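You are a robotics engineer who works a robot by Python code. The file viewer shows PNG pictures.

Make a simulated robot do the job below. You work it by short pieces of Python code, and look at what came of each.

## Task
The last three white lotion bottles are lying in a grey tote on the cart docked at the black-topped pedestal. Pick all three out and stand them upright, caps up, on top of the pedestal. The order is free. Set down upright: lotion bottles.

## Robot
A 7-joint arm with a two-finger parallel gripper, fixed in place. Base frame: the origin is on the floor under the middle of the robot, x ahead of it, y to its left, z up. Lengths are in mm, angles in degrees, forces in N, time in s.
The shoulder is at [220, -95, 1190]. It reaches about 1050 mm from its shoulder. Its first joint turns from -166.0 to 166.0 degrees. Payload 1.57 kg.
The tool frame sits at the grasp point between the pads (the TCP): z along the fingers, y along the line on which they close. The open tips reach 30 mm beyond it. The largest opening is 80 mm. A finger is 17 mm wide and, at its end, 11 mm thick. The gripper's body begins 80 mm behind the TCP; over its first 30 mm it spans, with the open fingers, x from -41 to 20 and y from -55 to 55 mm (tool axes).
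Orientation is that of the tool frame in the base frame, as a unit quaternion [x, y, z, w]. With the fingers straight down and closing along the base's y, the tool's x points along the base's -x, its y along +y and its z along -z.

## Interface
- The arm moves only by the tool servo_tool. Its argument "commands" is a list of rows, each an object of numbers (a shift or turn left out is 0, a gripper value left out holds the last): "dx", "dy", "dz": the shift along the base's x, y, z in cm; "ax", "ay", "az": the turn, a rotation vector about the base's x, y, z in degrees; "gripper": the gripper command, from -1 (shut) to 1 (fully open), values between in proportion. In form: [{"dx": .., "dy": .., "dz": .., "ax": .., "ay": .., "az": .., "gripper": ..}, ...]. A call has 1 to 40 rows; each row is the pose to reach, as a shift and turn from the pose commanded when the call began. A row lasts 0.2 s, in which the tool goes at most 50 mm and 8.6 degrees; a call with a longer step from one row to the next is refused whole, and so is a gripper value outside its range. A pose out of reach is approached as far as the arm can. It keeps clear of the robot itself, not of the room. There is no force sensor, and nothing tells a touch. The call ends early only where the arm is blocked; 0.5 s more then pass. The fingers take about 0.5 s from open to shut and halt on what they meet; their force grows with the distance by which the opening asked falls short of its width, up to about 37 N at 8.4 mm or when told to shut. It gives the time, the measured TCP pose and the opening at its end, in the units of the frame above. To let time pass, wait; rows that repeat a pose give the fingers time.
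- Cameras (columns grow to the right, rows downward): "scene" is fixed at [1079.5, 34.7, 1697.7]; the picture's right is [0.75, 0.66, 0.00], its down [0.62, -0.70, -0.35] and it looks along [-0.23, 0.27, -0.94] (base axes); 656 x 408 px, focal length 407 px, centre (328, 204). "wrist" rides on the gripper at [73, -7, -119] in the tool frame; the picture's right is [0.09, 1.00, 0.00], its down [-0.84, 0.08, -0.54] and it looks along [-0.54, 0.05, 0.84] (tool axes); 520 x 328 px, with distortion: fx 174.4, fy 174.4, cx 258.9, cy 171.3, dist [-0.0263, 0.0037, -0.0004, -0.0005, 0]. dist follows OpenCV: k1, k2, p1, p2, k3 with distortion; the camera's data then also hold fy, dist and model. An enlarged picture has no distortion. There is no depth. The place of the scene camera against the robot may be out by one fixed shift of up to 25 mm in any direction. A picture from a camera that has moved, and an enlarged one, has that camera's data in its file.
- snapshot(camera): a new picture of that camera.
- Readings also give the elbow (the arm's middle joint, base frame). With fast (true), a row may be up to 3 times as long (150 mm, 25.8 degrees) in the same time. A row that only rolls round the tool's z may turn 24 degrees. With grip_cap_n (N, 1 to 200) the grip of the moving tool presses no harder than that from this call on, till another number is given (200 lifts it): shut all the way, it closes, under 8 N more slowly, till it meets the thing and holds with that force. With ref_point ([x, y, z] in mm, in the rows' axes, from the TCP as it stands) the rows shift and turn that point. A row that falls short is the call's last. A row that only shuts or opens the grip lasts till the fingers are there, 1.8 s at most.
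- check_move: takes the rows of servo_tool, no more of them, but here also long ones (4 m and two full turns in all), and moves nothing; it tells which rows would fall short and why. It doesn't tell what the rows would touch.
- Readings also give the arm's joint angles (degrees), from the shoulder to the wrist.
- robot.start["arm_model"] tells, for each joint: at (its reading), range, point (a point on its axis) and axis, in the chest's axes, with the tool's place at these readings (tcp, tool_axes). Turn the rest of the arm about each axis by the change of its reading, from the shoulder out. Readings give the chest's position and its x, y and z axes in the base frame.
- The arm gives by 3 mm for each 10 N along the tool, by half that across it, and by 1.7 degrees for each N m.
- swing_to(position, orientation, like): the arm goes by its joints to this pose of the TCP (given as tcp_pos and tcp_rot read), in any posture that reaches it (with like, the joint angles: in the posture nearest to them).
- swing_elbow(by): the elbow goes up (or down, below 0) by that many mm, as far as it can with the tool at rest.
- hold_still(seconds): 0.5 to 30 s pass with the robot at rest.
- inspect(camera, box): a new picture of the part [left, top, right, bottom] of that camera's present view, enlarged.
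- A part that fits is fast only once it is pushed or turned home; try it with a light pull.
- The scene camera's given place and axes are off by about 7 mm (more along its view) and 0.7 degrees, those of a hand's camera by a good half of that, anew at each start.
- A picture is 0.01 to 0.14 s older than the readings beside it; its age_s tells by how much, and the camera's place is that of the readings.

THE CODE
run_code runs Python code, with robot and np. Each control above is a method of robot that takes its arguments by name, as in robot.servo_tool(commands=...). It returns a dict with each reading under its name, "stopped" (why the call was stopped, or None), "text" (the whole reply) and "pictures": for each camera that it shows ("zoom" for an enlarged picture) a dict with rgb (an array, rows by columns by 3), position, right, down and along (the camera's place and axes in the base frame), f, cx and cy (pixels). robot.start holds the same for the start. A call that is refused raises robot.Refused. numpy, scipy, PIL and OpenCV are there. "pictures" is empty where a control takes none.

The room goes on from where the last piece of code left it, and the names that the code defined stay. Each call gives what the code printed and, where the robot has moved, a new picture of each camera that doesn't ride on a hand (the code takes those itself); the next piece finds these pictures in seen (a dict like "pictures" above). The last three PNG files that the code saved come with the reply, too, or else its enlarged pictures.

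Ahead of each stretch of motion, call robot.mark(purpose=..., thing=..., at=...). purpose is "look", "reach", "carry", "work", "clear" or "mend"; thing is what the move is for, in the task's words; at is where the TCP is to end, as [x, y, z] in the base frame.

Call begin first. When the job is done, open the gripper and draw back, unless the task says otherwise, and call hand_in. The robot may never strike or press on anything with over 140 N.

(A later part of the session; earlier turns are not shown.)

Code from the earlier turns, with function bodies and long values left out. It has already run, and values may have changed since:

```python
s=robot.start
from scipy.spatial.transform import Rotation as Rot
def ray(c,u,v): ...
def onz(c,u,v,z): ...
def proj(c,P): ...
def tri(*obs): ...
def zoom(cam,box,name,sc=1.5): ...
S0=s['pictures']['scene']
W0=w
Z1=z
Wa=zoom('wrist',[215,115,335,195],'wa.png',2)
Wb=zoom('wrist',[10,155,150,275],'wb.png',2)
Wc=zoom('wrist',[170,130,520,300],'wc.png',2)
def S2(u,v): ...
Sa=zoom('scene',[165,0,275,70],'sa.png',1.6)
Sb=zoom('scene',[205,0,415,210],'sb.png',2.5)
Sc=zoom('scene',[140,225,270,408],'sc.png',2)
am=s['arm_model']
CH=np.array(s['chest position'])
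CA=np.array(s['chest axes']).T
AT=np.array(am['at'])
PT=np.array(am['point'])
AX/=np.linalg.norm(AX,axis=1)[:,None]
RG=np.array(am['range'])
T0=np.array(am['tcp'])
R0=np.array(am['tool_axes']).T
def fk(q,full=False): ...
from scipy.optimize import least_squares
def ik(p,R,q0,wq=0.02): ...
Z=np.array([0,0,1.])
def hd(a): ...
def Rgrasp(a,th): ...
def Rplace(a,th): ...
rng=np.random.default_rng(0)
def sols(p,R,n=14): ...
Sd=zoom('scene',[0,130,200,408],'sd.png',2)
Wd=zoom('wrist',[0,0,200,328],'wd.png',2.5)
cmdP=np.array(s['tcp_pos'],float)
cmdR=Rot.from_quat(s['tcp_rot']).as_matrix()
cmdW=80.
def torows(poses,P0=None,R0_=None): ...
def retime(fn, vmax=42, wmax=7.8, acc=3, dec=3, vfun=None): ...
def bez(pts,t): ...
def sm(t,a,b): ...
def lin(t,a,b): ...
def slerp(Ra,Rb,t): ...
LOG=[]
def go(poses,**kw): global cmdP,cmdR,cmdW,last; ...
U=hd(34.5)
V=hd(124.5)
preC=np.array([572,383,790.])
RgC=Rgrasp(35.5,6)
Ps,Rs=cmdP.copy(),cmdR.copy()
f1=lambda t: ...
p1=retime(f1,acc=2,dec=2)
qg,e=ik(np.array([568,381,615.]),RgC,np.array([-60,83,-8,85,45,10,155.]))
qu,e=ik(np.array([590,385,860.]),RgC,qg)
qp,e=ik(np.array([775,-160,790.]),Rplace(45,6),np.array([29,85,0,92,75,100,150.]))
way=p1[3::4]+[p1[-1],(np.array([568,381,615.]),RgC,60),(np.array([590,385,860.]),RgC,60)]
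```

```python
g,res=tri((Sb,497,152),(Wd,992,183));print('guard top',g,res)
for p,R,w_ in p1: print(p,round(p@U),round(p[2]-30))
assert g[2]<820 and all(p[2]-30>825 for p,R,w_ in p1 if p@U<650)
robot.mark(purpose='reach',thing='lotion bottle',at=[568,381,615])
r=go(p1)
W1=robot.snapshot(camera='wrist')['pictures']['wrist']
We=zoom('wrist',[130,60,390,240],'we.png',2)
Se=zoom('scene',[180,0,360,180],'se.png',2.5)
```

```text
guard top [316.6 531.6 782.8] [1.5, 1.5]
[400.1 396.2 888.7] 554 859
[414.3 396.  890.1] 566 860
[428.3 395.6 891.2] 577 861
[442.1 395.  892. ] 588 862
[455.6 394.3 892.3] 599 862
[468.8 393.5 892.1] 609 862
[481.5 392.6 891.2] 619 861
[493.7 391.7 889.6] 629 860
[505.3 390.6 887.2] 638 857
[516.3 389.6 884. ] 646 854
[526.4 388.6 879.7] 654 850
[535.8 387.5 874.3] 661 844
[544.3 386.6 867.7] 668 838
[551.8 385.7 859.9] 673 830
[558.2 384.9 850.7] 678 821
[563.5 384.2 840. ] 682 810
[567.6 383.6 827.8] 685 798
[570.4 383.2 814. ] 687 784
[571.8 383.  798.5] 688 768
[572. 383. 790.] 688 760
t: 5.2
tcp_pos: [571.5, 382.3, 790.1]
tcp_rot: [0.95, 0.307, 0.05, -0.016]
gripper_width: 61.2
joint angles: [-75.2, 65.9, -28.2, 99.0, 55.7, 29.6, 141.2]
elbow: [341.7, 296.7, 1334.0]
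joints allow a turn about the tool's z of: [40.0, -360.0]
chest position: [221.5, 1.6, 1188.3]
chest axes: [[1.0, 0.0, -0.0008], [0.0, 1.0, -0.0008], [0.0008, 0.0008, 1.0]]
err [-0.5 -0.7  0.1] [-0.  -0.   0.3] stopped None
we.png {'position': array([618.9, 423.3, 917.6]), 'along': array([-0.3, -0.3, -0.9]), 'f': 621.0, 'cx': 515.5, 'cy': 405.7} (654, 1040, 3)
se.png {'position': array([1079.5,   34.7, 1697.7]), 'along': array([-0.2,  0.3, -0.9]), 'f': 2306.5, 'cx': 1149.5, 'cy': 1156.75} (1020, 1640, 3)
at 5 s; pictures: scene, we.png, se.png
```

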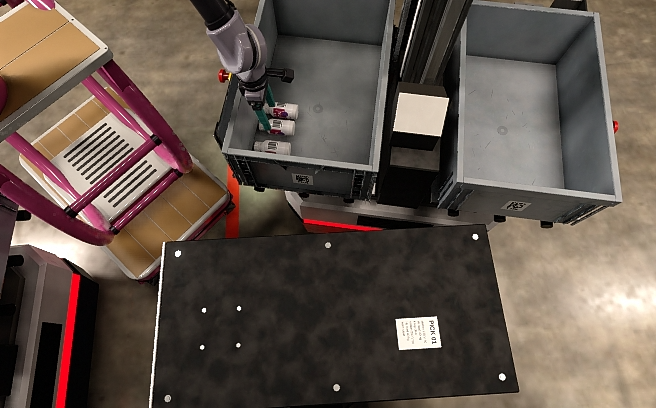

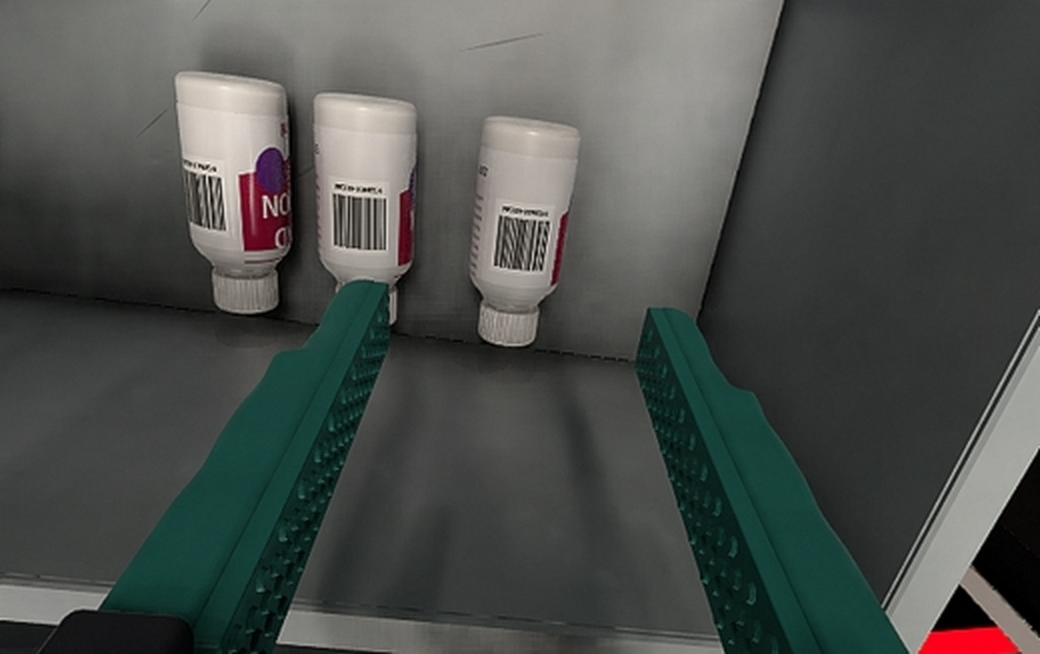

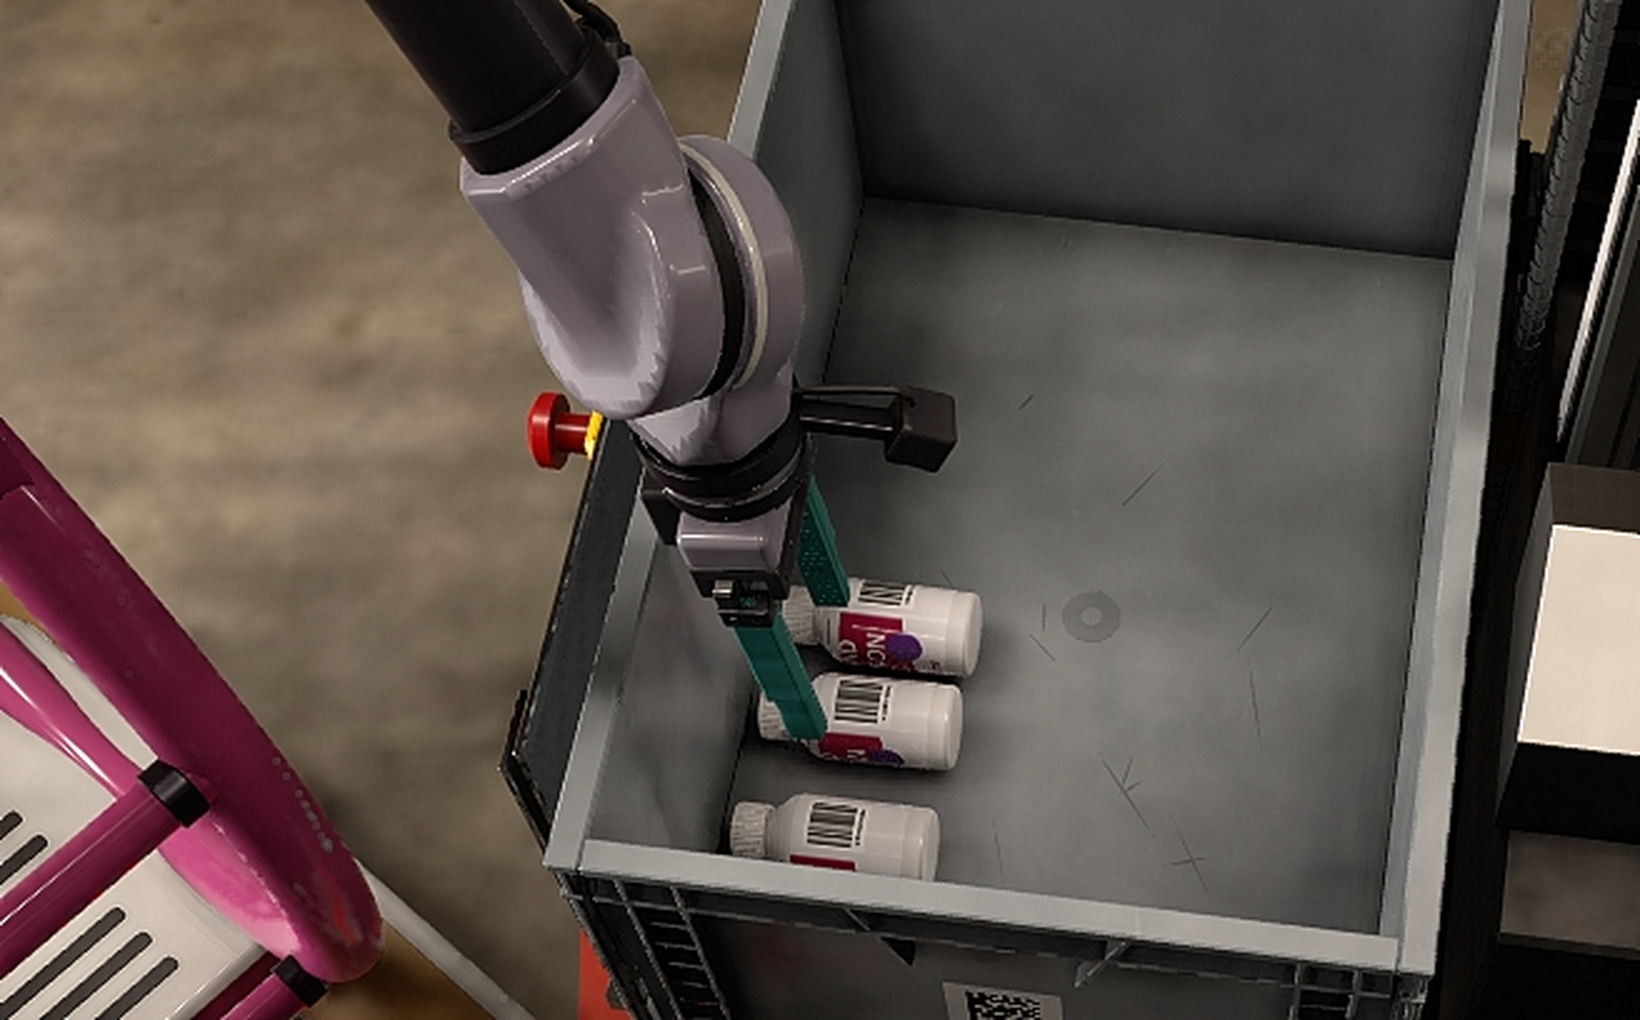

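```python
Wf=zoom('wrist',[155,70,315,170],'wf.png',2.5)
Wg=zoom('wrist',[100,0,420,200],'wg.png',2.5)
Sf=zoom('scene',[240,90,345,160],'sf.png',2.2)
```

```text
wf.png {'position': array([618.9, 423.3, 917.6]), 'along': array([-0.3, -0.3, -0.9]), 'f': 1397.0, 'cx': 845.5, 'cy': 827.0} (817, 1300, 3)
wg.png {'position': array([618.9, 423.3, 917.6]), 'along': array([-0.3, -0.3, -0.9]), 'f': 682.75, 'cx': 644.75, 'cy': 700.25} (817, 1300, 3)
sf.png {'position': array([1079.5,   34.7, 1697.7]), 'along': array([-0.2,  0.3, -0.9]), 'f': 5219.280000000001, 'cx': 1177.38, 'cy': 1462.5000000000002} (897, 1443, 3)
at 5 s; pictures: wf.png, wg.png, sf.png
```

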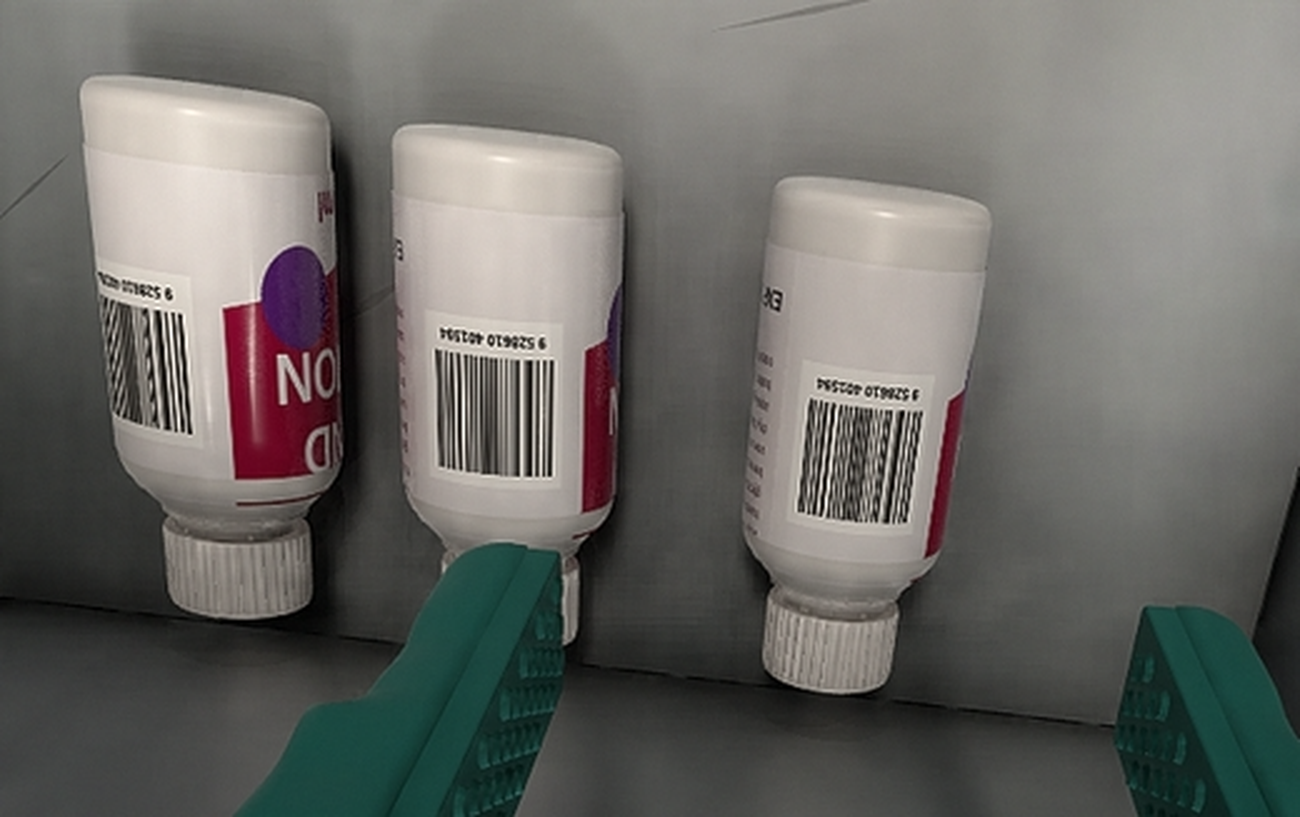

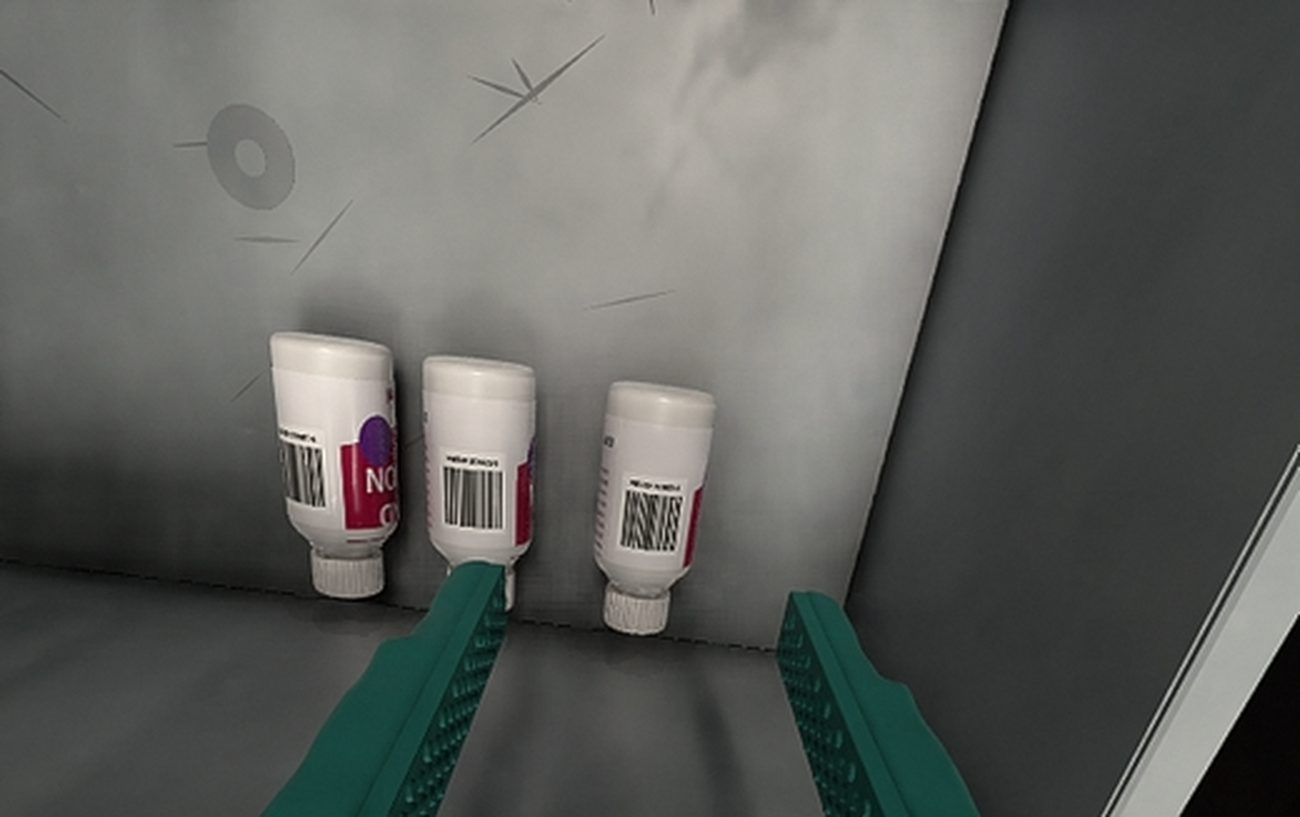

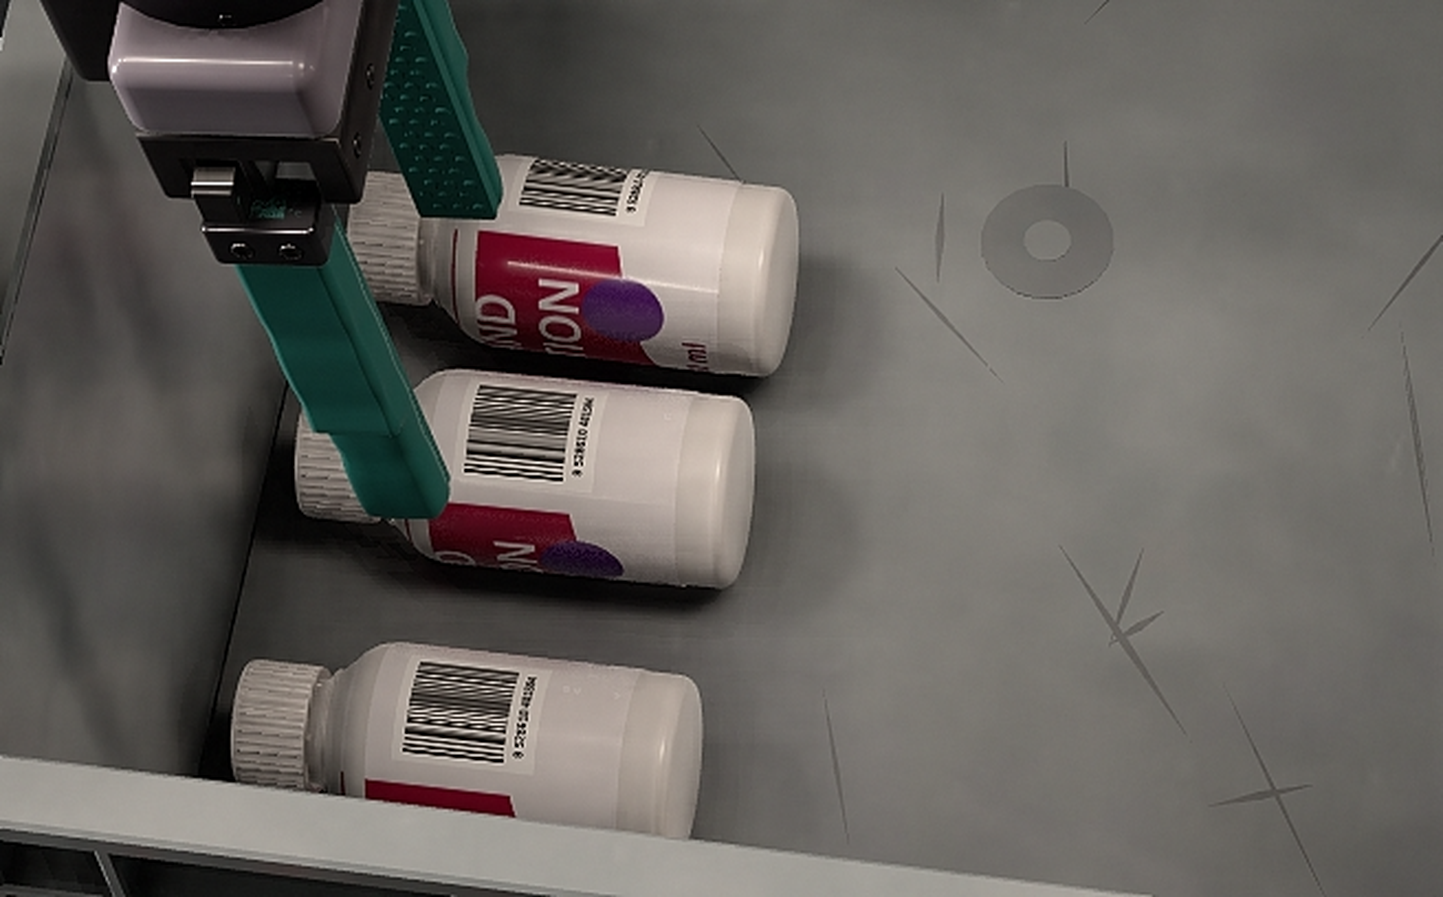

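```python
def pose_of(r): return np.array(r['tcp_pos'],float),Rot.from_quat(r['tcp_rot']).as_matrix()
POS0=pose_of(s);POS1=pose_of(last)
for c in (S0,Z1,Sa,Sb,Sc,Sd,Se,Sf): c['kind']='s'
for c in (W0,Wa,Wb,Wc,Wd): c['kind']='w';c['pose']=POS0
for c in (W1,We,Wf,Wg): c['kind']='w';c['pose']=POS1
def corr(c,x):
    d=dict(c)
    if c['kind']=='s': dp=x[0:3];dR=Rot.from_rotvec(np.radians(x[3:6])).as_matrix()
    else:
        Rt=c['pose'][1];dp=Rt@x[6:9];dR=Rot.from_rotvec(Rt@np.radians(x[9:12])).as_matrix()
    d['position']=np.array(c['position'])+dp
    for k in('right','down','along'): d[k]=dR@np.array(c[k])
    return d
PTS=dict(
 star=[(Sf,1117,634),(Wa,622,583),(Wg,531,95)],
 st1=[(Sf,1059,545),(Wa,661,526),(Wg,473,142)],
 st2=[(Sf,1187,737),(Wa,583,643),(Wg,605,35)],
 st3=[(Sf,1142,549),(Wa,683,563),(Wg,467,75)],
 ring=[(Sf,1047,240),(Wg,250,157)],
 sc1=[(Sf,825,692),(Wa,478,478),(Wf,717,30)],
 bolt1=[(Sc,536,127),(Wb,505,205)],bolt2=[(Sc,489,773),(Wb,279,483)],
 h1=[(Sc,652,380),(Wb,546,412)],h2=[(Sc,643,545),(Wb,485,471)],
 B1=[(Sf,480,385),(Wf,440,469)],B2=[(Sf,575,394),(Wf,435,350)],B3=[(Sf,563,482),(Wf,553,360)],B4=[(Sf,464,472),(Wf,553,478)],
 C1=[(Sf,420,661),(Wf,797,513)],C2=[(Sf,518,672),(Wf,808,397)],C3=[(Sf,503,764),(Wf,922,411)],C4=[(Sf,402,752),(Wf,908,524)],
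 A3=[(Sf,615,216),(Wf,183,313)],A4=[(Sf,519,205),(Wf,193,434)],Ar=[(Sf,478,230),(Wf,235,479)],Ar2=[(Sf,619,246),(Wf,222,307)],
)
FING=[(Wf,560,550,POS1,(1,-30.6)),(Wf,1141,607,POS1,(1,30.6)),(Wf,1114,738,POS1,(-1,30.6)),(Sf,420,217,POS1,(-1,-30.6)),(Sf,494,219,POS1,(1,-30.6)),
      (Wa,777,248,POS0,(1,40)),(Wa,743,376,POS0,(-1,40)),(Sa,630,415,POS0,(-1,40)),(Sa,590,384,POS0,(1,40))]
def BA(PTS,FING,verbose=True):
    names=list(PTS);X0=np.array([tri(*PTS[n])[0] for n in names])
    floor=[i for i,n in enumerate(names) if n in('star','st1','st2','st3','ring','sc1') or n.startswith('fl')]
    ped=[i for i,n in enumerate(names) if n in('h1','h2','h3','h4')]
    def f(p):
        x=p[:12];a,zt,dy,zf,zp=p[12:17];X=p[17:].reshape(-1,3);r=[]
        for n,P in zip(names,X):
            for c,u,v in PTS[n]:
                cc=corr(c,x);sig=max(2.,c['f']*0.0008) if c['kind']=='s' else max(2.,c['f']*0.002)
                r+=list((proj(cc,P)-[u,v])/sig)
        for c,u,v,(p0,R),(sx,y) in FING:
            P=p0+R@np.array([sx*a,y+np.sign(y)*dy,zt]);cc=corr(c,x);sig=c['f']*0.7/np.linalg.norm(P-c['position'])
            r+=list((proj(cc,P)-[u,v])/sig)
        r+=list(x/np.array([12,12,14,.7,.7,.7,3,3,3,.4,.4,.4]))+[(a-8.5)/1,(zt-30)/.7,dy/.7]
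        r+=list((X[floor,2]-zf)/.7)+list((X[ped,2]-zp)/.7)
        return np.array(r)
    o=least_squares(f,np.r_[np.zeros(12),8.5,30,0,576,686,X0.ravel()],loss='soft_l1')
    X=dict(zip(names,o.x[17:].reshape(-1,3)))
    sd=np.sqrt(np.diag(np.linalg.inv(o.jac.T@o.jac)))
    if verbose:
        print('cam',np.round(o.x[:12],2).tolist(),'\nfinger,floor,ped',o.x[12:17],sd[12:17],'rms',np.sqrt(np.mean(o.fun**2)),'max',np.abs(o.fun).max())
        for n in names: print(n,X[n],'uv',round(X[n]@U,1),round(X[n]@V,1))
    return o.x[:12],o.x[15],o.x[16],X
XC,ZF,ZP,XX=BA(PTS,FING)
```

```text
cam [4.53, -3.87, 1.23, 0.16, -0.38, -0.1, -5.31, 0.33, 6.89, 0.09, -0.42, -0.2] 
finger,floor,ped [  8.3  29.8   0.2 569.7 683.1] [0.3 0.7 0.6 2.2 3.3] rms 0.8016837719008079 max 4.51238817286803
star [653.9 508.2 569.7] uv 826.7 48.5
st1 [626.8 517.3 569.6] uv 809.5 71.3
st2 [685.7 498.1 569.7] uv 847.3 22.1
st3 [642.5 530.  569.7] uv 829.7 72.9
ring [565.1 580.6 569.7] uv 794.6 158.4
sc1 [610.7 448.1 569.7] uv 757.1 23.4
bolt1 [639.5 -32.1 684. ] uv 508.8 -388.7
bolt2 [ 875.4 -268.9  683.6] uv 569.1 -717.4
h1 [793.2 -83.6 683.1] uv 606.3 -518.1
h2 [ 852.5 -143.9  683.1] uv 621.1 -601.5
B1 [510.  438.3 613.2] uv 668.6 72.4
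B2 [528.9 452.5 612. ] uv 692.2 73.3
B3 [542.8 433.4 610.7] uv 692.8 49.7
B4 [523.4 419.2 611.5] uv 668.8 49.0
C1 [551.9 375.3 612.1] uv 667.4 -3.3
C2 [571.6 389.1 611.7] uv 691.5 -3.1
C3 [585.1 369.3 610.7] uv 691.3 -27.1
C4 [565.6 355.5 611.5] uv 667.5 -27.4
A3 [503.1 493.7 615.5] uv 694.2 122.0
A4 [483.2 480.5 615.4] uv 670.4 122.3
Ar [479.8 469.6 613.3] uv 661.4 115.3
Ar2 [508.4 489.  613.3] uv 695.9 115.1
at 5 s; pictures: none, as the robot has not moved
```

```python
def sdf_cyl(P,b,a,r,s0,s1,fil):
    q=P-b;sx=q@a;rad=np.linalg.norm(q-np.outer(sx,a),axis=1)
    d1=rad-(r-fil);d2=np.abs(sx-(s0+s1)/2)-((s1-s0)/2-fil)
    return np.minimum(np.maximum(d1,d2),0)+np.hypot(np.maximum(d1,0),np.maximum(d2,0))-fil
def raymin(c,u,v,b,a,r,s0,s1,fil):
    o,d=ray(c,u,v);t0=(b+a*(s0+s1)/2-o)@d;t=t0+np.linspace(-70,70,561)
    return sdf_cyl(o+np.outer(t,d),b,a,r,s0,s1,fil).min()
SIL=dict(
 A=dict(body=[(Wf,84,145),(Wf,113,440),(Wf,334,180),(Wf,341,450),(Sf,650,171),(Sf,742,183),(Sf,520,351),(Sf,720,374),(Wf,120,76),(Wf,210,82),(Wf,300,99),(Sf,799,250),(Sf,793,320)],cap=[(Wf,165,570),(Wf,313,570),(Wf,240,619),(Sf,390,302)]),
 B=dict(body=[(Wf,392,195),(Wf,403,480),(Wf,624,215),(Wf,615,490),(Sf,480,370),(Sf,686,391),(Sf,480,567),(Sf,670,586),(Wf,430,124),(Wf,510,127),(Wf,590,140),(Sf,755,460),(Sf,749,535)],cap=[(Wf,579,600),(Sf,295,465),(Sf,340,520)]),
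 C=dict(body=[(Wf,766,245),(Wf,742,520),(Wf,986,272),(Wf,942,545),(Sf,420,645),(Sf,645,670),(Wf,810,177),(Wf,885,181),(Wf,960,195),(Sf,703,740),(Sf,697,810)],cap=[(Wf,828,694),(Wf,764,630),(Wf,896,640),(Sf,232,725),(Sf,285,661)]))
def fitb(SIL,x,zf,init):
    ks=list(SIL)
    def f(p):
        r_,L,rc=p[:3];res=[]
        for i,k in enumerate(ks):
            u0,v0,an=p[3+3*i:6+3*i];b=U*u0+V*v0+Z*(zf+r_);a=-hd(an)
            for c,u,v in SIL[k]['body']: res.append(raymin(corr(c,x),u,v,b,a,r_,0,80,3.5))
            for c,u,v in SIL[k]['cap']: res.append(raymin(corr(c,x),u,v,b,a,rc,L-16,L,1.5))
        return np.array(res)
    o=least_squares(f,np.r_[23,105,15,np.ravel([init[k] for k in ks])],diff_step=1e-4)
    print('r,L,rc',o.x[:3],'rms',np.sqrt(np.mean(o.fun**2)),o.fun)
    return o.x[:3],{k:o.x[3+3*i:6+3*i] for i,k in enumerate(ks)}
dim,BT=fitb(SIL,XC,ZF,dict(A=(730,120,35),B=(730,62,35),C=(730,-14,35)));print(BT)
cW=corr(Wg,XC);cE=corr(We,XC);cS=corr(Se,XC)
for uv in ((0,560),(770,650)): P=onz(cW,*uv,ZF);print('wall foot',P@U,P@V)
for uv in ((1008,0),(850,585)): P=onz(cW,*uv,ZF);print('end wall foot',P@U,P@V)
for zz in (775,780,785,790):
    a=onz(cS,592,840,zz);b=onz(cS,790,0,zz);c=onz(cE,0,584,zz);d=onz(cE,700,636,zz);e=onz(cS,1400,938,zz);g=onz(cE,1040,322,zz)
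    print(zz,[ (round(P@U,1),round(P@V,1)) for P in (a,b,c,d,e,g)])
cC=corr(Sc,XC)
E0=onz(cC,469,76,ZP);E1=onz(cC,406,815,ZP);E2=onz(cC,1310,31,ZP);print(E0,E1,E2,np.degrees(np.arctan2(*(E1-E0)[1::-1])))
```

```text
r,L,rc [ 23.2 107.   15.7] rms 0.2952492485306629 [ 0.1  0.4 -0.1 -0.3  0.1 -0.1  0.6  0.2 -0.6  0.2 -0.3  0.2  0.4  0.1  0.1 -0.2  0.1  0.4  0.3 -0.1 -0.2  0.  -0.1  0.6  0.5 -0.3  0.5 -0.  -0.2 -0.  -0.2
 -0.   0.2  0.3  0.2 -0.  -0.3 -0.6 -0.4 -0.3  0.6  0.1 -0.2  0.1  0.1  0.3 -0.2  0.1 -0.4]
{'A': array([734.4, 122.2,  33.6]), 'B': array([733.1,  62.1,  35.1]), 'C': array([731.9, -14.7,  34.3])}
wall foot 613.9511109545232 306.318121718504
wall foot 609.5181346154269 -89.18290312484055
end wall foot 874.6325806862175 -124.53489334036941
end wall foot 650.0526412343838 -123.09230606814465
775 [(np.float64(607.7), np.float64(-122.4)), (np.float64(609.0), np.float64(380.2)), (np.float64(603.1), np.float64(127.8)), (np.float64(604.4), np.float64(-76.2)), (np.float64(973.2), np.float64(-126.1)), (np.float64(711.4), np.float64(-129.1))]
780 [(np.float64(609.3), np.float64(-124.9)), (np.float64(610.6), np.float64(374.9)), (np.float64(608.4), np.float64(123.0)), (np.float64(609.7), np.float64(-73.5)), (np.float64(972.9), np.float64(-128.6)), (np.float64(712.7), np.float64(-124.4))]
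785 [(np.float64(611.0), np.float64(-127.4)), (np.float64(612.3), np.float64(369.7)), (np.float64(613.6), np.float64(118.2)), (np.float64(614.9), np.float64(-70.7)), (np.float64(972.5), np.float64(-131.1)), (np.float64(713.9), np.float64(-119.7))]
790 [(np.float64(612.6), np.float64(-129.9)), (np.float64(613.9), np.float64(364.4)), (np.float64(618.9), np.float64(113.4)), (np.float64(620.1), np.float64(-68.0)), (np.float64(972.2), np.float64(-133.7)), (np.float64(715.2), np.float64(-115.0))]
[588.1 -37.3 683.1] [ 858.5 -309.2  683.1] [933.5 304.6 683.1] -45.15578022382801
at 5 s; pictures: none, as the robot has not moved
```

```python
TH=6;HG=40;OFF=14;RB=dim[0]
def graspose(k):
    u0,v0,an=BT[k];c=U*u0+V*v0+Z*(ZF+RB)-hd(an)*HG;R=Rgrasp(an,TH);return c-OFF*R[:,2],R
gC,RgC=graspose('C');print(gC)
Ps,Rs=cmdP.copy(),cmdR.copy()
f=lambda t:(bez([Ps,np.r_[gC[:2],730],np.r_[gC[:2],680],gC],t),slerp(Rs,RgC,sm(t,0,.6)),60)
p=retime(f,vmax=34,acc=2,dec=4);print([round(x[0][2]) for x in p])
robot.mark(purpose='reach',thing='lotion bottle',at=gC.tolist())
r=go(p)
def look(cam,box,name,sc=2):
    z=zoom(cam,box,name,sc);z['kind']='s' if cam=='scene' else 'w';z['pose']=pose_of(last);return z
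Wh=look('wrist',[130,50,390,240],'wh.png',2)
Sh=look('scene',[200,40,340,180],'sh.png',2)
```

```text
[577.2 379.1 606.8]
[775, 744, 714, 683, 653, 630, 614, 607]
t: 7.2
tcp_pos: [577.6, 375.9, 607.4]
tcp_rot: [0.954, 0.294, 0.049, -0.017]
gripper_width: 61.2
joint angles: [-67.7, 86.1, -19.6, 82.5, 64.6, 20.3, 139.9]
elbow: [399.9, 303.5, 1182.4]
joints allow a turn about the tool's z of: [40.0, -360.0]
chest position: [221.6, 1.6, 1188.3]
chest axes: [[1.0, 0.0, -0.0009], [0.0, 1.0, -0.0008], [0.0009, 0.0008, 1.0]]
err [ 0.4 -3.2  0.6] [ 0.1  0.2 -0. ] stopped None
wh.png {'position': array([625.2, 415.4, 735.3]), 'along': array([-0.3, -0.3, -0.9]), 'f': 587.6, 'cx': 515.7, 'cy': 419.1} (654, 1040, 3)
sh.png {'position': array([1079.5,   34.7, 1697.7]), 'along': array([-0.2,  0.3, -0.9]), 'f': 2372.4, 'cx': 994.5, 'cy': 956.3} (816, 1312, 3)
at 7 s; pictures: scene, wh.png, sh.png
```

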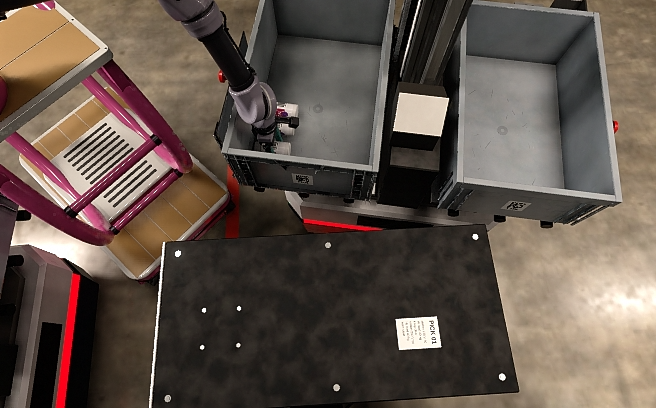

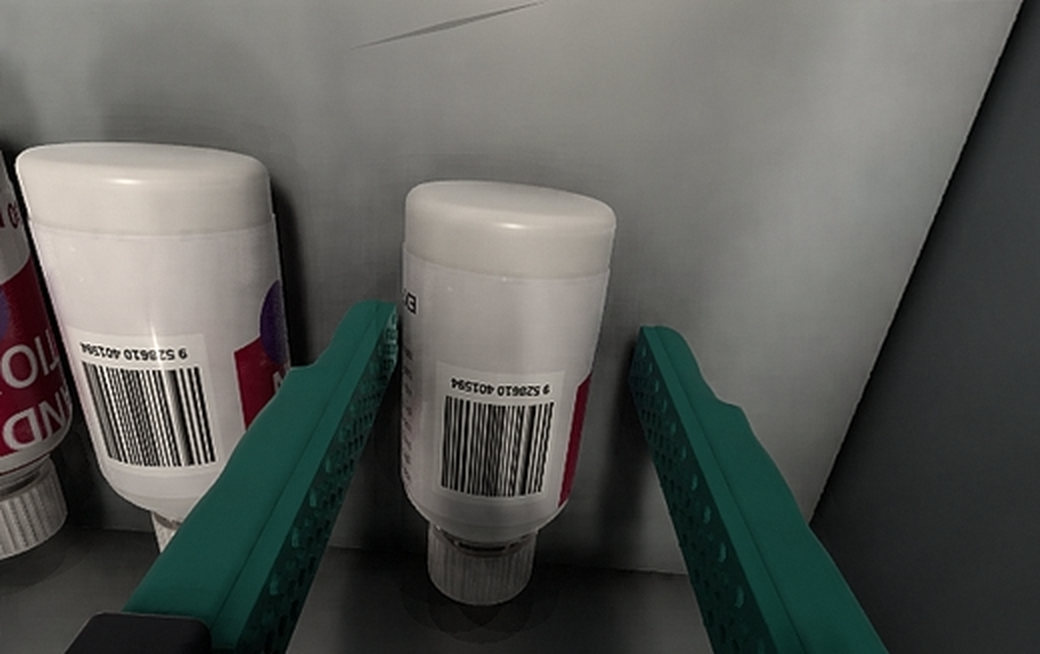

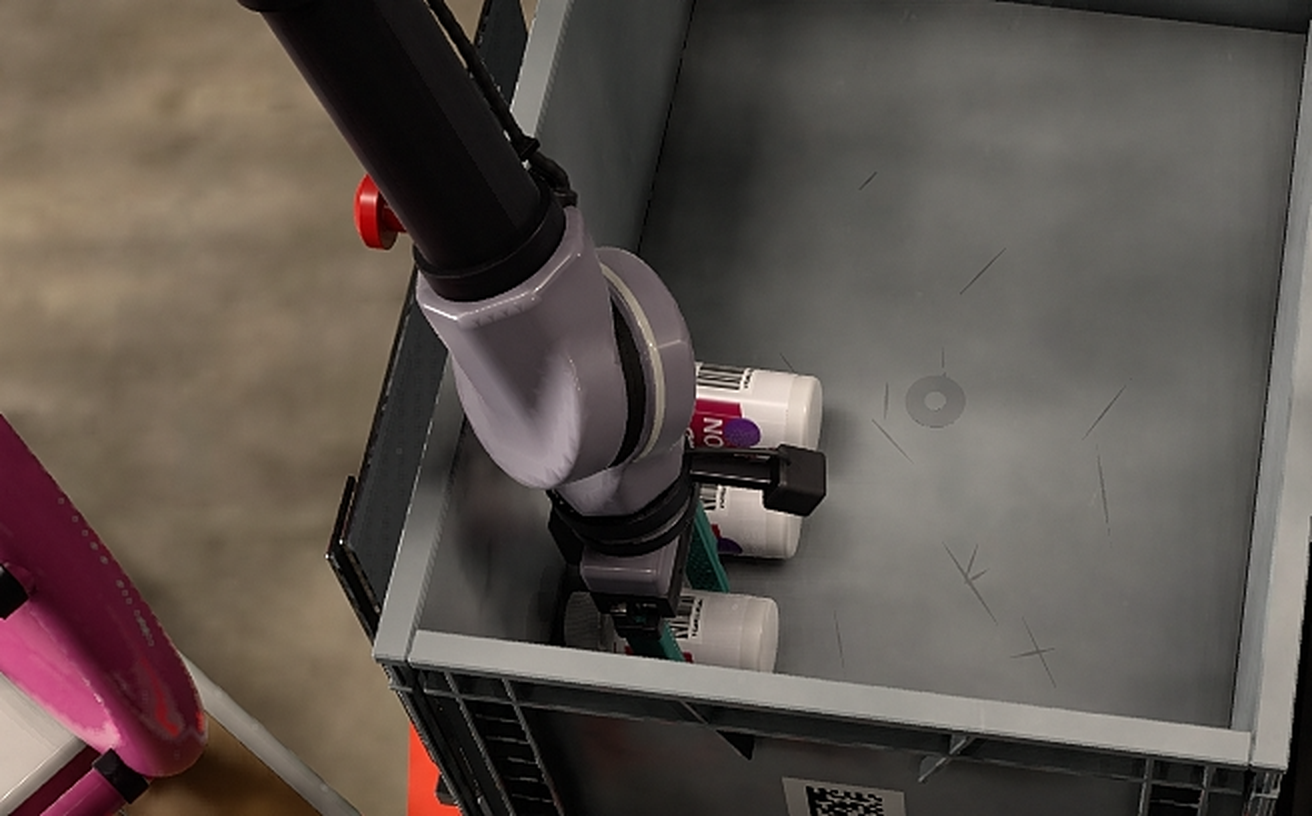

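```python
rr=robot.snapshot(camera='wrist');print(rr['text'],rr['pictures']['wrist']['position'],Wh['position'])
PTS['sc1'].append((Wh,353,48))
PTS['B1'].append((Wh,110,464));PTS['B2'].append((Wh,82,362));PTS['B3'].append((Wh,203,366));PTS['B4'].append((Wh,215,465))
PTS['C1'].append((Wh,442,491));PTS['C2'].append((Wh,444,397));PTS['C3'].append((Wh,554,404));PTS['C4'].append((Wh,541,496))
XC,ZF,ZP,XX=BA(PTS,FING)
SIL['C']['body']+=[(Wh,403,245),(Wh,404,480),(Wh,611,270),(Wh,575,490),(Wh,460,180),(Wh,520,183),(Wh,580,193)];SIL['C']['cap']+=[(Wh,428,560),(Wh,532,565),(Wh,478,605)]
SIL['B']['body']+=[(Wh,31,220),(Wh,100,470),(Wh,274,215),(Wh,288,350),(Wh,70,143),(Wh,150,143),(Wh,220,149)]
dim,BT=fitb(SIL,XC,ZF,BT);print(BT)
RB=dim[0];print(graspose('C')[0],last['tcp_pos'])
```

```text
taken [625.2 415.4 735.3] [625.2 415.4 735.3]
cam [5.76, -4.57, -3.43, 0.26, -0.19, -0.11, -4.54, 1.44, 6.82, 0.36, -0.61, -0.36] 
finger,floor,ped [  8.3  29.8   0.2 571.5 688. ] [0.3 0.7 0.5 1.7 2.5] rms 0.8376919478576106 max 5.569170277593047
star [653.  507.9 571.6] uv 825.9 48.7
st1 [626.  516.9 571.4] uv 808.7 71.4
st2 [684.8 497.9 571.5] uv 846.4 22.5
st3 [641.6 529.6 571.5] uv 828.8 73.0
ring [564.4 580.  571.5] uv 793.6 158.3
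sc1 [609.7 448.4 571.7] uv 756.5 24.2
bolt1 [640.4 -30.8 687.7] uv 510.3 -388.1
bolt2 [ 875.3 -264.8  689.9] uv 571.4 -714.0
h1 [793.6 -81.4 687.9] uv 607.9 -516.6
h2 [ 852.6 -141.3  688.1] uv 622.6 -599.4
B1 [509.9 437.7 614.8] uv 668.2 71.9
B2 [528.6 452.4 613. ] uv 691.9 73.4
B3 [542.2 433.1 610.2] uv 692.2 49.8
B4 [523.5 419.1 613.2] uv 668.8 48.9
C1 [552.1 375.4 614.5] uv 667.6 -3.3
C2 [571.5 389.2 613.8] uv 691.5 -2.9
C3 [584.9 369.5 612.3] uv 691.3 -26.8
C4 [565.3 355.9 613.1] uv 667.5 -26.9
A3 [503.2 493.  618. ] uv 694.0 121.3
A4 [483.7 479.7 618.3] uv 670.4 121.3
Ar [480.3 468.9 616.3] uv 661.4 114.4
Ar2 [508.5 488.4 615.7] uv 695.6 114.5
r,L,rc [ 23.  106.5  15.4] rms 0.35769873395790047 [ 0.1  0.5  0.1 -0.2  0.3 -0.   0.5  0.3 -0.6  0.2 -0.4  0.4  0.6  0.3  0.5  0.1  0.1  0.5  0.4 -0.1 -0.1  0.4  0.2  0.4  0.5 -0.3  0.5  0.  -0.1  0.  -0.7
 -0.2 -0.1 -0.  -0.2  0.1  0.1  0.   0.   0.1  0.2  0.1  0.1 -0.1 -0.5 -0.5 -0.3  0.5  0.1 -0.5 -0.2  0.4 -0.4 -0.3  0.1 -0.1  0.2  0.   0.2  0.3  0.4  0.5
 -0.1  0.2 -0.7 -1.4]
{'A': array([733.8, 122.2,  33.7]), 'B': array([732.6,  62. ,  35.2]), 'C': array([731.7, -14.3,  34.4])}
[576.9 379.2 608.5] [577.6, 375.9, 607.4]
at 7 s; pictures: none, as the robot has not moved
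```

```python
robot.mark(purpose='reach',thing='lotion bottle',at=graspose('C')[0].tolist())
r=go([(cmdP+[-0.5,2,0.5],cmdR,0)],grip_cap_n=28)
Wi=look('wrist',[160,70,360,230],'wi.png',2)
```

```text
t: 8.2
tcp_pos: [577.0, 379.4, 608.2]
tcp_rot: [0.955, 0.293, 0.048, -0.016]
gripper_width: 44.2
joint angles: [-68.3, 86.4, -20.2, 82.0, 64.1, 21.2, 140.8]
elbow: [392.3, 306.4, 1179.0]
joints allow a turn about the tool's z of: [40.0, -360.0]
chest position: [221.5, 1.6, 1188.3]
chest axes: [[1.0, 0.0, -0.0009], [0.0, 1.0, -0.0007], [0.0009, 0.0007, 1.0]]
err [ 0.3 -1.7  0.9] [ 0.   0.2 -0.2] stopped None
wi.png {'position': array([625. , 417.9, 735.1]), 'along': array([-0.3, -0.3, -0.9]), 'f': 703.4, 'cx': 515.3, 'cy': 415.5} (654, 1040, 3)
at 8 s; pictures: scene, wi.png
```

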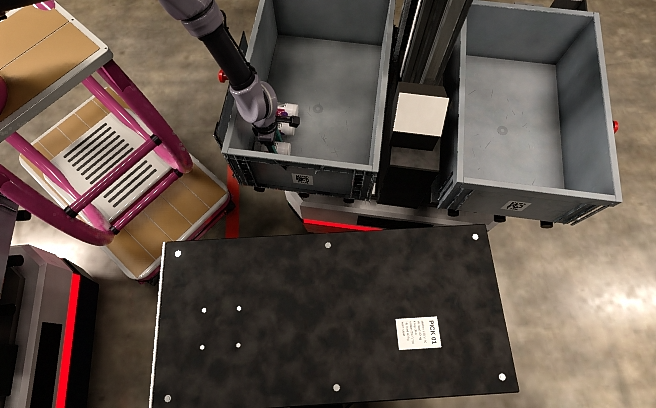

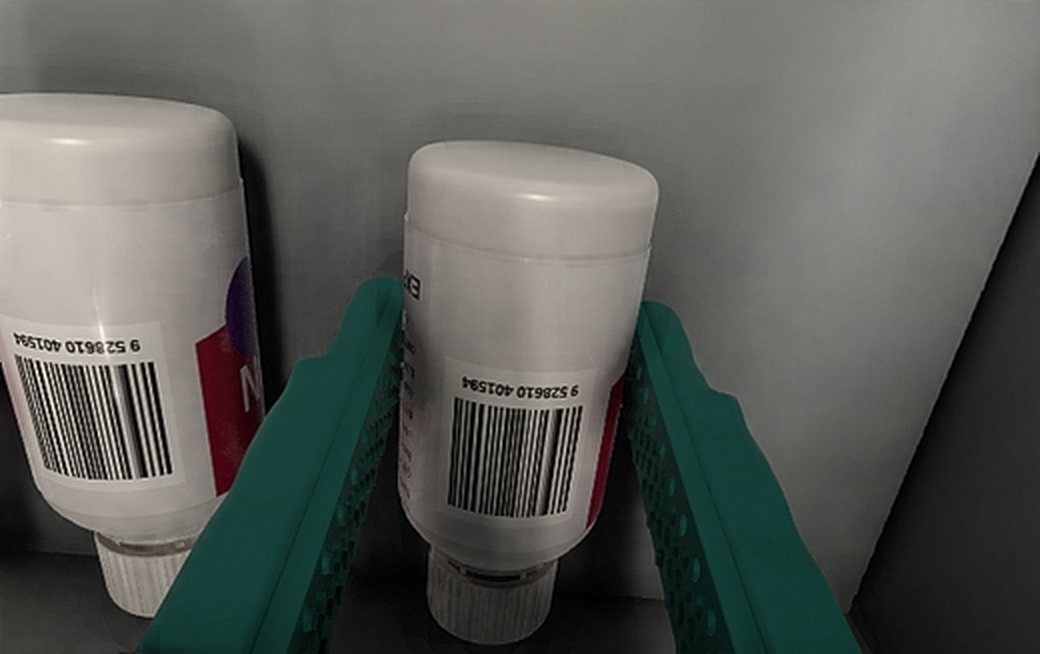

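```python
def inhand(k):
    u0,v0,an=BT[k];p,R=pose_of(last);b=R.T@(U*u0+V*v0+Z*(ZF+RB)-p);a=R.T@(-hd(an));b[1]=0;a[1]=0;return b,a/np.linalg.norm(a)
hb,ha=inhand('C');print(hb,ha*100)
cC=corr(Sc,XC);E0=onz(cC,469,76,ZP);E1=onz(cC,406,815,ZP);EE=(E1-E0)/np.linalg.norm(E1-E0);EN=np.cross(Z,EE);print(E0,EE*100,EN*100)
HEAD=np.degrees(np.arctan2(EN[1],EN[0]))
def placepose(along,hb,ha,dz=0,inn=75):
    th=np.degrees(np.arctan2(-ha[2],-ha[0]));R=Rplace(HEAD,th)
    return E0+EE*along+EN*inn+Z*(ZP-E0[2]+dz)-R@hb,R
def boxd(q,lo,hi):
    d=np.maximum(lo-q,q-hi);return np.linalg.norm(np.maximum(d,0),axis=1)+np.minimum(d.max(1),0)
standing=[]
def spheres(w,held):
    S=[]
    for z in np.arange(-75,26,10):
        for sy in(-1,1): S.append((0,sy*(w/2+6),z,9,'finger'))
    for y in(-35,0,35):
        for z in(-98,-115): S.append((0,y,z,24,'body'))
    S+=[(-22,0,-98,25,'box'),(0,0,-135,38,'cyl'),(0,0,-165,42,'cyl'),(0,0,-195,50,'link'),(0,0,-225,56,'wrist'),(75,-7,-122,24,'cam'),(45,-7,-125,14,'strut')]
    if held is not None:
        for x in(15,35,55,70): S.append((*(held[0]+held[1]*x),26,'bottle'))
        S.append((*(held[0]+held[1]*95),19,'cap'))
    return np.array([x[:3] for x in S]),np.array([x[3] for x in S]),[x[4] for x in S]
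def clear(p,R,w,held):
    C,r_,nm=spheres(w,held);P=p+C@R.T;q=np.c_[P@U,P@V,P[:,2]];out={}
    out['wallU']=boxd(q,np.array([570,-145,400]),np.array([610,460,783]))-r_
    out['wallV']=boxd(q,np.array([590,-145,400]),np.array([995,-124,783]))-r_
    q2=np.c_[(P-E0)@EN,(P-E0)@EE,P[:,2]];out['ped']=boxd(q2,np.array([0,0,0]),np.array([840,390,ZP]))-r_
    for i,B in enumerate(standing): out['b%d'%i]=sdf_cyl(P,B,Z,23,0,107,1)-r_
    k=min(out,key=lambda k:out[k].min());return round(out[k].min()),k,nm[int(out[k].argmin())]
def report(poses,held,q0,wid=None):
    q=np.array(q0,float)
    for p,R,w_ in poses:
        q,e=ik(p,R,q,0.05);print(p,clear(p,R,wid or w_,held),'wrist',p-225*R[:,2],'q',np.round(q).astype(int),round(e,1))
from scipy.interpolate import BSpline
def bsp(pts,k=3):
    pts=np.array(pts,float);n=len(pts);k=min(k,n-1);kn=np.r_[np.zeros(k),np.linspace(0,1,n-k+1),np.ones(k)];b=BSpline(kn,pts,k)
    tt=np.linspace(0,1,800);P=b(tt);L=np.r_[0,np.cumsum(np.linalg.norm(np.diff(P,axis=0),axis=1))]
    return (lambda t:b(np.interp(t*L[-1],L,tt))),L[-1]
def oripath(qa,qb,Ra,Rb):
    Ea=Ra@fk(qa)[1].T;Eb=Rb@fk(qb)[1].T
    return lambda t:slerp(Ea,Eb,t)@fk(qa+(qb-qa)*t)[1]
def ease(t,a,b,e=.2):
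    x=lin(t,a,b);v=1/(1-e)
    return v*x*x/(2*e) if x<e else (1-v*(1-x)**2/(2*e) if x>1-e else v*(x-e/2))
def carry(along,dz=22):
    pre,Rp=placepose(along,hb,ha,dz);g,Rg=cmdP.copy(),cmdR.copy()
    top=np.array([605,385,880.])*.5+np.r_[(g+U*25)[:2],880]*.5
    pos,L=bsp([g,g+U*6+Z*90,g+U*28+Z*215,top+[10,-40,25],[680,170,915],pre*[1,1,0]+[-25,70,870],pre+Z*70,pre])
    qa,e=ik(top,Rg,np.array(last['joint angles']));qb,e2=ik(pre+Z*50,Rp,np.array([29,85,0,92,75,100,150.]))
    ori=oripath(qa,qb,Rg,Rp);a=170/L;b=1-25/L
    return retime(lambda t:(pos(t),ori(ease(t,a,b,.12)),0),vmax=46,wmax=8.2,acc=3,dec=3)
pc=carry(250);print(len(pc));report(pc,(hb,ha),last['joint angles'],45)
print(robot.check_move(commands=torows(pc[:40]))['text'])
```

```text
[39.7  0.  17.7] [-99.5   0.  -10.1]
[590.  -35.6 688. ] [ 70.6 -70.8   0. ] [70.8 70.6 -0. ]
30
[577.6 381.7 622.2] (10, 'wallU', 'cap') wrist [558.2 368.4 846. ] q [-69  85 -21  83  64  22 141] 0.0
[579.7 383.1 652.1] (12, 'wallU', 'cap') wrist [560.3 369.8 875.8] q [-70  81 -22  86  62  23 141] 0.0
[583.6 385.3 696.7] (17, 'wallU', 'cap') wrist [564.2 372.1 920.5] q [-71  77 -24  90  60  25 142] 0.0
[588.6 387.3 741.3] (22, 'wallU', 'cap') wrist [569.1 374.  965. ] q [-72  72 -27  93  57  29 143] 0.0
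[594.5 387.4 785.8] (27, 'wallU', 'cap') wrist [ 575.3  374.1 1009.5] q [-74  68 -29  95  53  32 143] 0.0
[600.8 381.8 829.8] (40, 'wallU', 'cap') wrist [ 590.3  368.5 1054.1] q [-74  64 -32  97  49  39 146] 0.0
[606.8 368.1 861.9] (65, 'wallU', 'cap') wrist [ 611.6  352.4 1086.3] q [-73  61 -34  98  46  46 149] 0.0
[613.8 347.9 882.2] (72, 'wallV', 'finger') wrist [ 633.1  326.9 1105.4] q [-70  59 -35  99  45  51 151] 0.0
[622.5 322.9 894.8] (72, 'wallV', 'bottle') wrist [ 655.1  293.9 1115.5] q [-66  57 -35 101  45  55 151] 0.0
[632.2 296.4 902.1] (73, 'wallV', 'bottle') wrist [ 676.3  256.8 1119.1] q [-62  56 -34 102  46  59 151] 0.0
[642.3 269.4 906.1] (76, 'wallV', 'bottle') wrist [ 695.8  217.2 1118.3] q [-58  55 -34 104  47  63 151] 0.0
[652.5 242.4 908.1] (82, 'wallV', 'bottle') wrist [ 712.9  175.8 1114.3] q [-53  55 -33 105  48  66 150] 0.0
[662.7 215.6 908.5] (93, 'wallV', 'bottle') wrist [ 727.3  133.2 1107.7] q [-48  55 -33 106  50  70 149] 0.0
[673.  188.8 907.9] (109, 'wallV', 'bottle') wrist [ 738.7   90.  1099. ] q [-43  56 -32 106  51  73 149] 0.0
[683.2 162.3 906.4] (125, 'wallV', 'bottle') wrist [ 747.    46.5 1088.5] q [-38  56 -31 107  52  77 148] 0.0
[693.5 135.9 904.2] (142, 'wallV', 'bottle') wrist [ 752.     3.5 1076.4] q [-33  57 -30 107  53  81 147] 0.0
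[703.6 109.7 901.4] (160, 'wallV', 'bottle') wrist [ 753.8  -38.6 1063. ] q [-28  58 -29 108  54  84 146] 0.0
[713.7  83.7 898.1] (156, 'ped', 'bottle') wrist [ 752.6  -79.2 1048.3] q [-24  60 -28 108  56  88 146] 0.0
[723.7  57.8 894.3] (152, 'ped', 'bottle') wrist [ 748.5 -117.9 1032.5] q [-19  61 -27 108  57  92 145] 0.0
[733.7  32.1 889.9] (147, 'ped', 'bottle') wrist [ 741.8 -154.2 1015.8] q [-14  63 -26 107  58  95 145] 0.0
[743.5   6.6 885.1] (142, 'ped', 'bottle') wrist [ 732.8 -187.6  998.1] q [ -9  65 -25 107  60  99 145] 0.0
[753.3 -18.7 879.6] (137, 'ped', 'bottle') wrist [ 722.1 -217.9  979.5] q [ -5  67 -24 106  61 102 145] 0.0
[762.9 -43.7 873.4] (131, 'ped', 'bottle') wrist [ 710.  -244.6  960. ] q [ -1  69 -22 106  63 105 145] 0.0
[772.4 -68.5 866.4] (124, 'ped', 'bottle') wrist [ 697.  -267.5  939.6] q [  3  71 -21 105  65 108 145] 0.0
[781.7 -92.9 858.1] (111, 'ped', 'cam') wrist [ 683.6 -286.4  917.9] q [  6  73 -19 104  68 111 145] 0.0
[ 790.5 -116.4  847.5] (97, 'ped', 'cam') wrist [ 670.2 -300.8  894.1] q [ 10  75 -18 103  71 114 145] 0.0
[ 799.3 -140.1  831. ] (80, 'ped', 'cam') wrist [ 657.8 -311.8  864.7] q [ 13  79 -16 101  74 117 145] 0.0
[ 807.7 -163.1  795.4] (55, 'ped', 'bottle') wrist [ 650.8 -322.5  819.2] q [ 15  84 -14  96  77 119 146] 0.0
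[ 809.8 -168.8  766.2] (26, 'ped', 'bottle') wrist [ 651.2 -326.8  789. ] q [ 16  88 -14  91  78 119 147] 0.0
[ 810.  -169.4  751.3] (11, 'ped', 'bottle') wrist [ 651.4 -327.4  774. ] q [ 16  90 -14  89  79 119 147] 0.0
every row is in reach
at 8 s; pictures: scene
```

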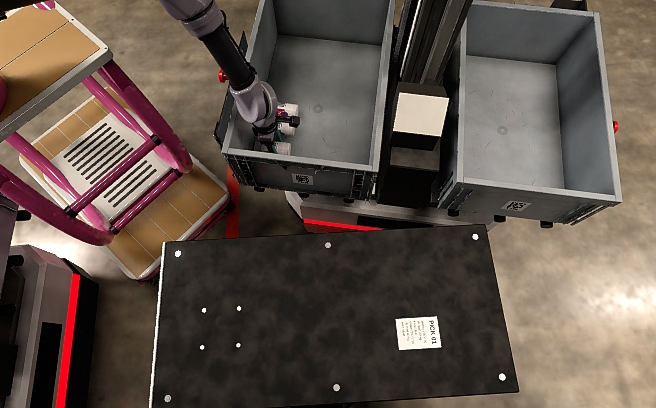

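```python
robot.mark(purpose='carry',thing='lotion bottle',at=placepose(250,hb,ha)[0].tolist())
r=go(pc)
Wj=look('wrist',[160,70,360,230],'wj.png',2)
Wk=look('wrist',[100,20,420,220],'wk.png',2.5)
Sk=look('scene',[80,250,280,400],'sk.png',2)
```

```text
t: 15.3
tcp_pos: [810.6, -171.6, 752.0]
tcp_rot: [-0.283, 0.686, 0.255, 0.62]
gripper_width: 44.2
joint angles: [16.3, 90.1, -14.1, 89.4, 78.9, 118.6, 146.9]
elbow: [636.0, -228.1, 1151.2]
joints allow a turn about the tool's z of: [20.0, -330.0]
chest position: [220.8, -1.4, 1189.5]
chest axes: [[1.0, 0.0, -0.0011], [0.0, 1.0, 0.0011], [0.0011, -0.0011, 1.0]]
err [ 0.6 -2.2  0.7] [-0.1 -0.  -0.1] stopped None
wj.png {'position': array([ 727.4, -264.8,  692.7]), 'along': array([0.6, 0.7, 0.5]), 'f': 703.4, 'cx': 515.3, 'cy': 415.5} (654, 1040, 3)
wk.png {'position': array([ 727.4, -264.8,  692.7]), 'along': array([0.6, 0.7, 0.5]), 'f': 685.0, 'cx': 644.75, 'cy': 619.25} (817, 1300, 3)
sk.png {'position': array([1079.5,   34.7, 1697.7]), 'along': array([-0.2,  0.3, -0.9]), 'f': 2214.2, 'cx': 1461.7, 'cy': -249.7} (816, 1312, 3)
at 15 s; pictures: scene, wj.png, wk.png, sk.png
```

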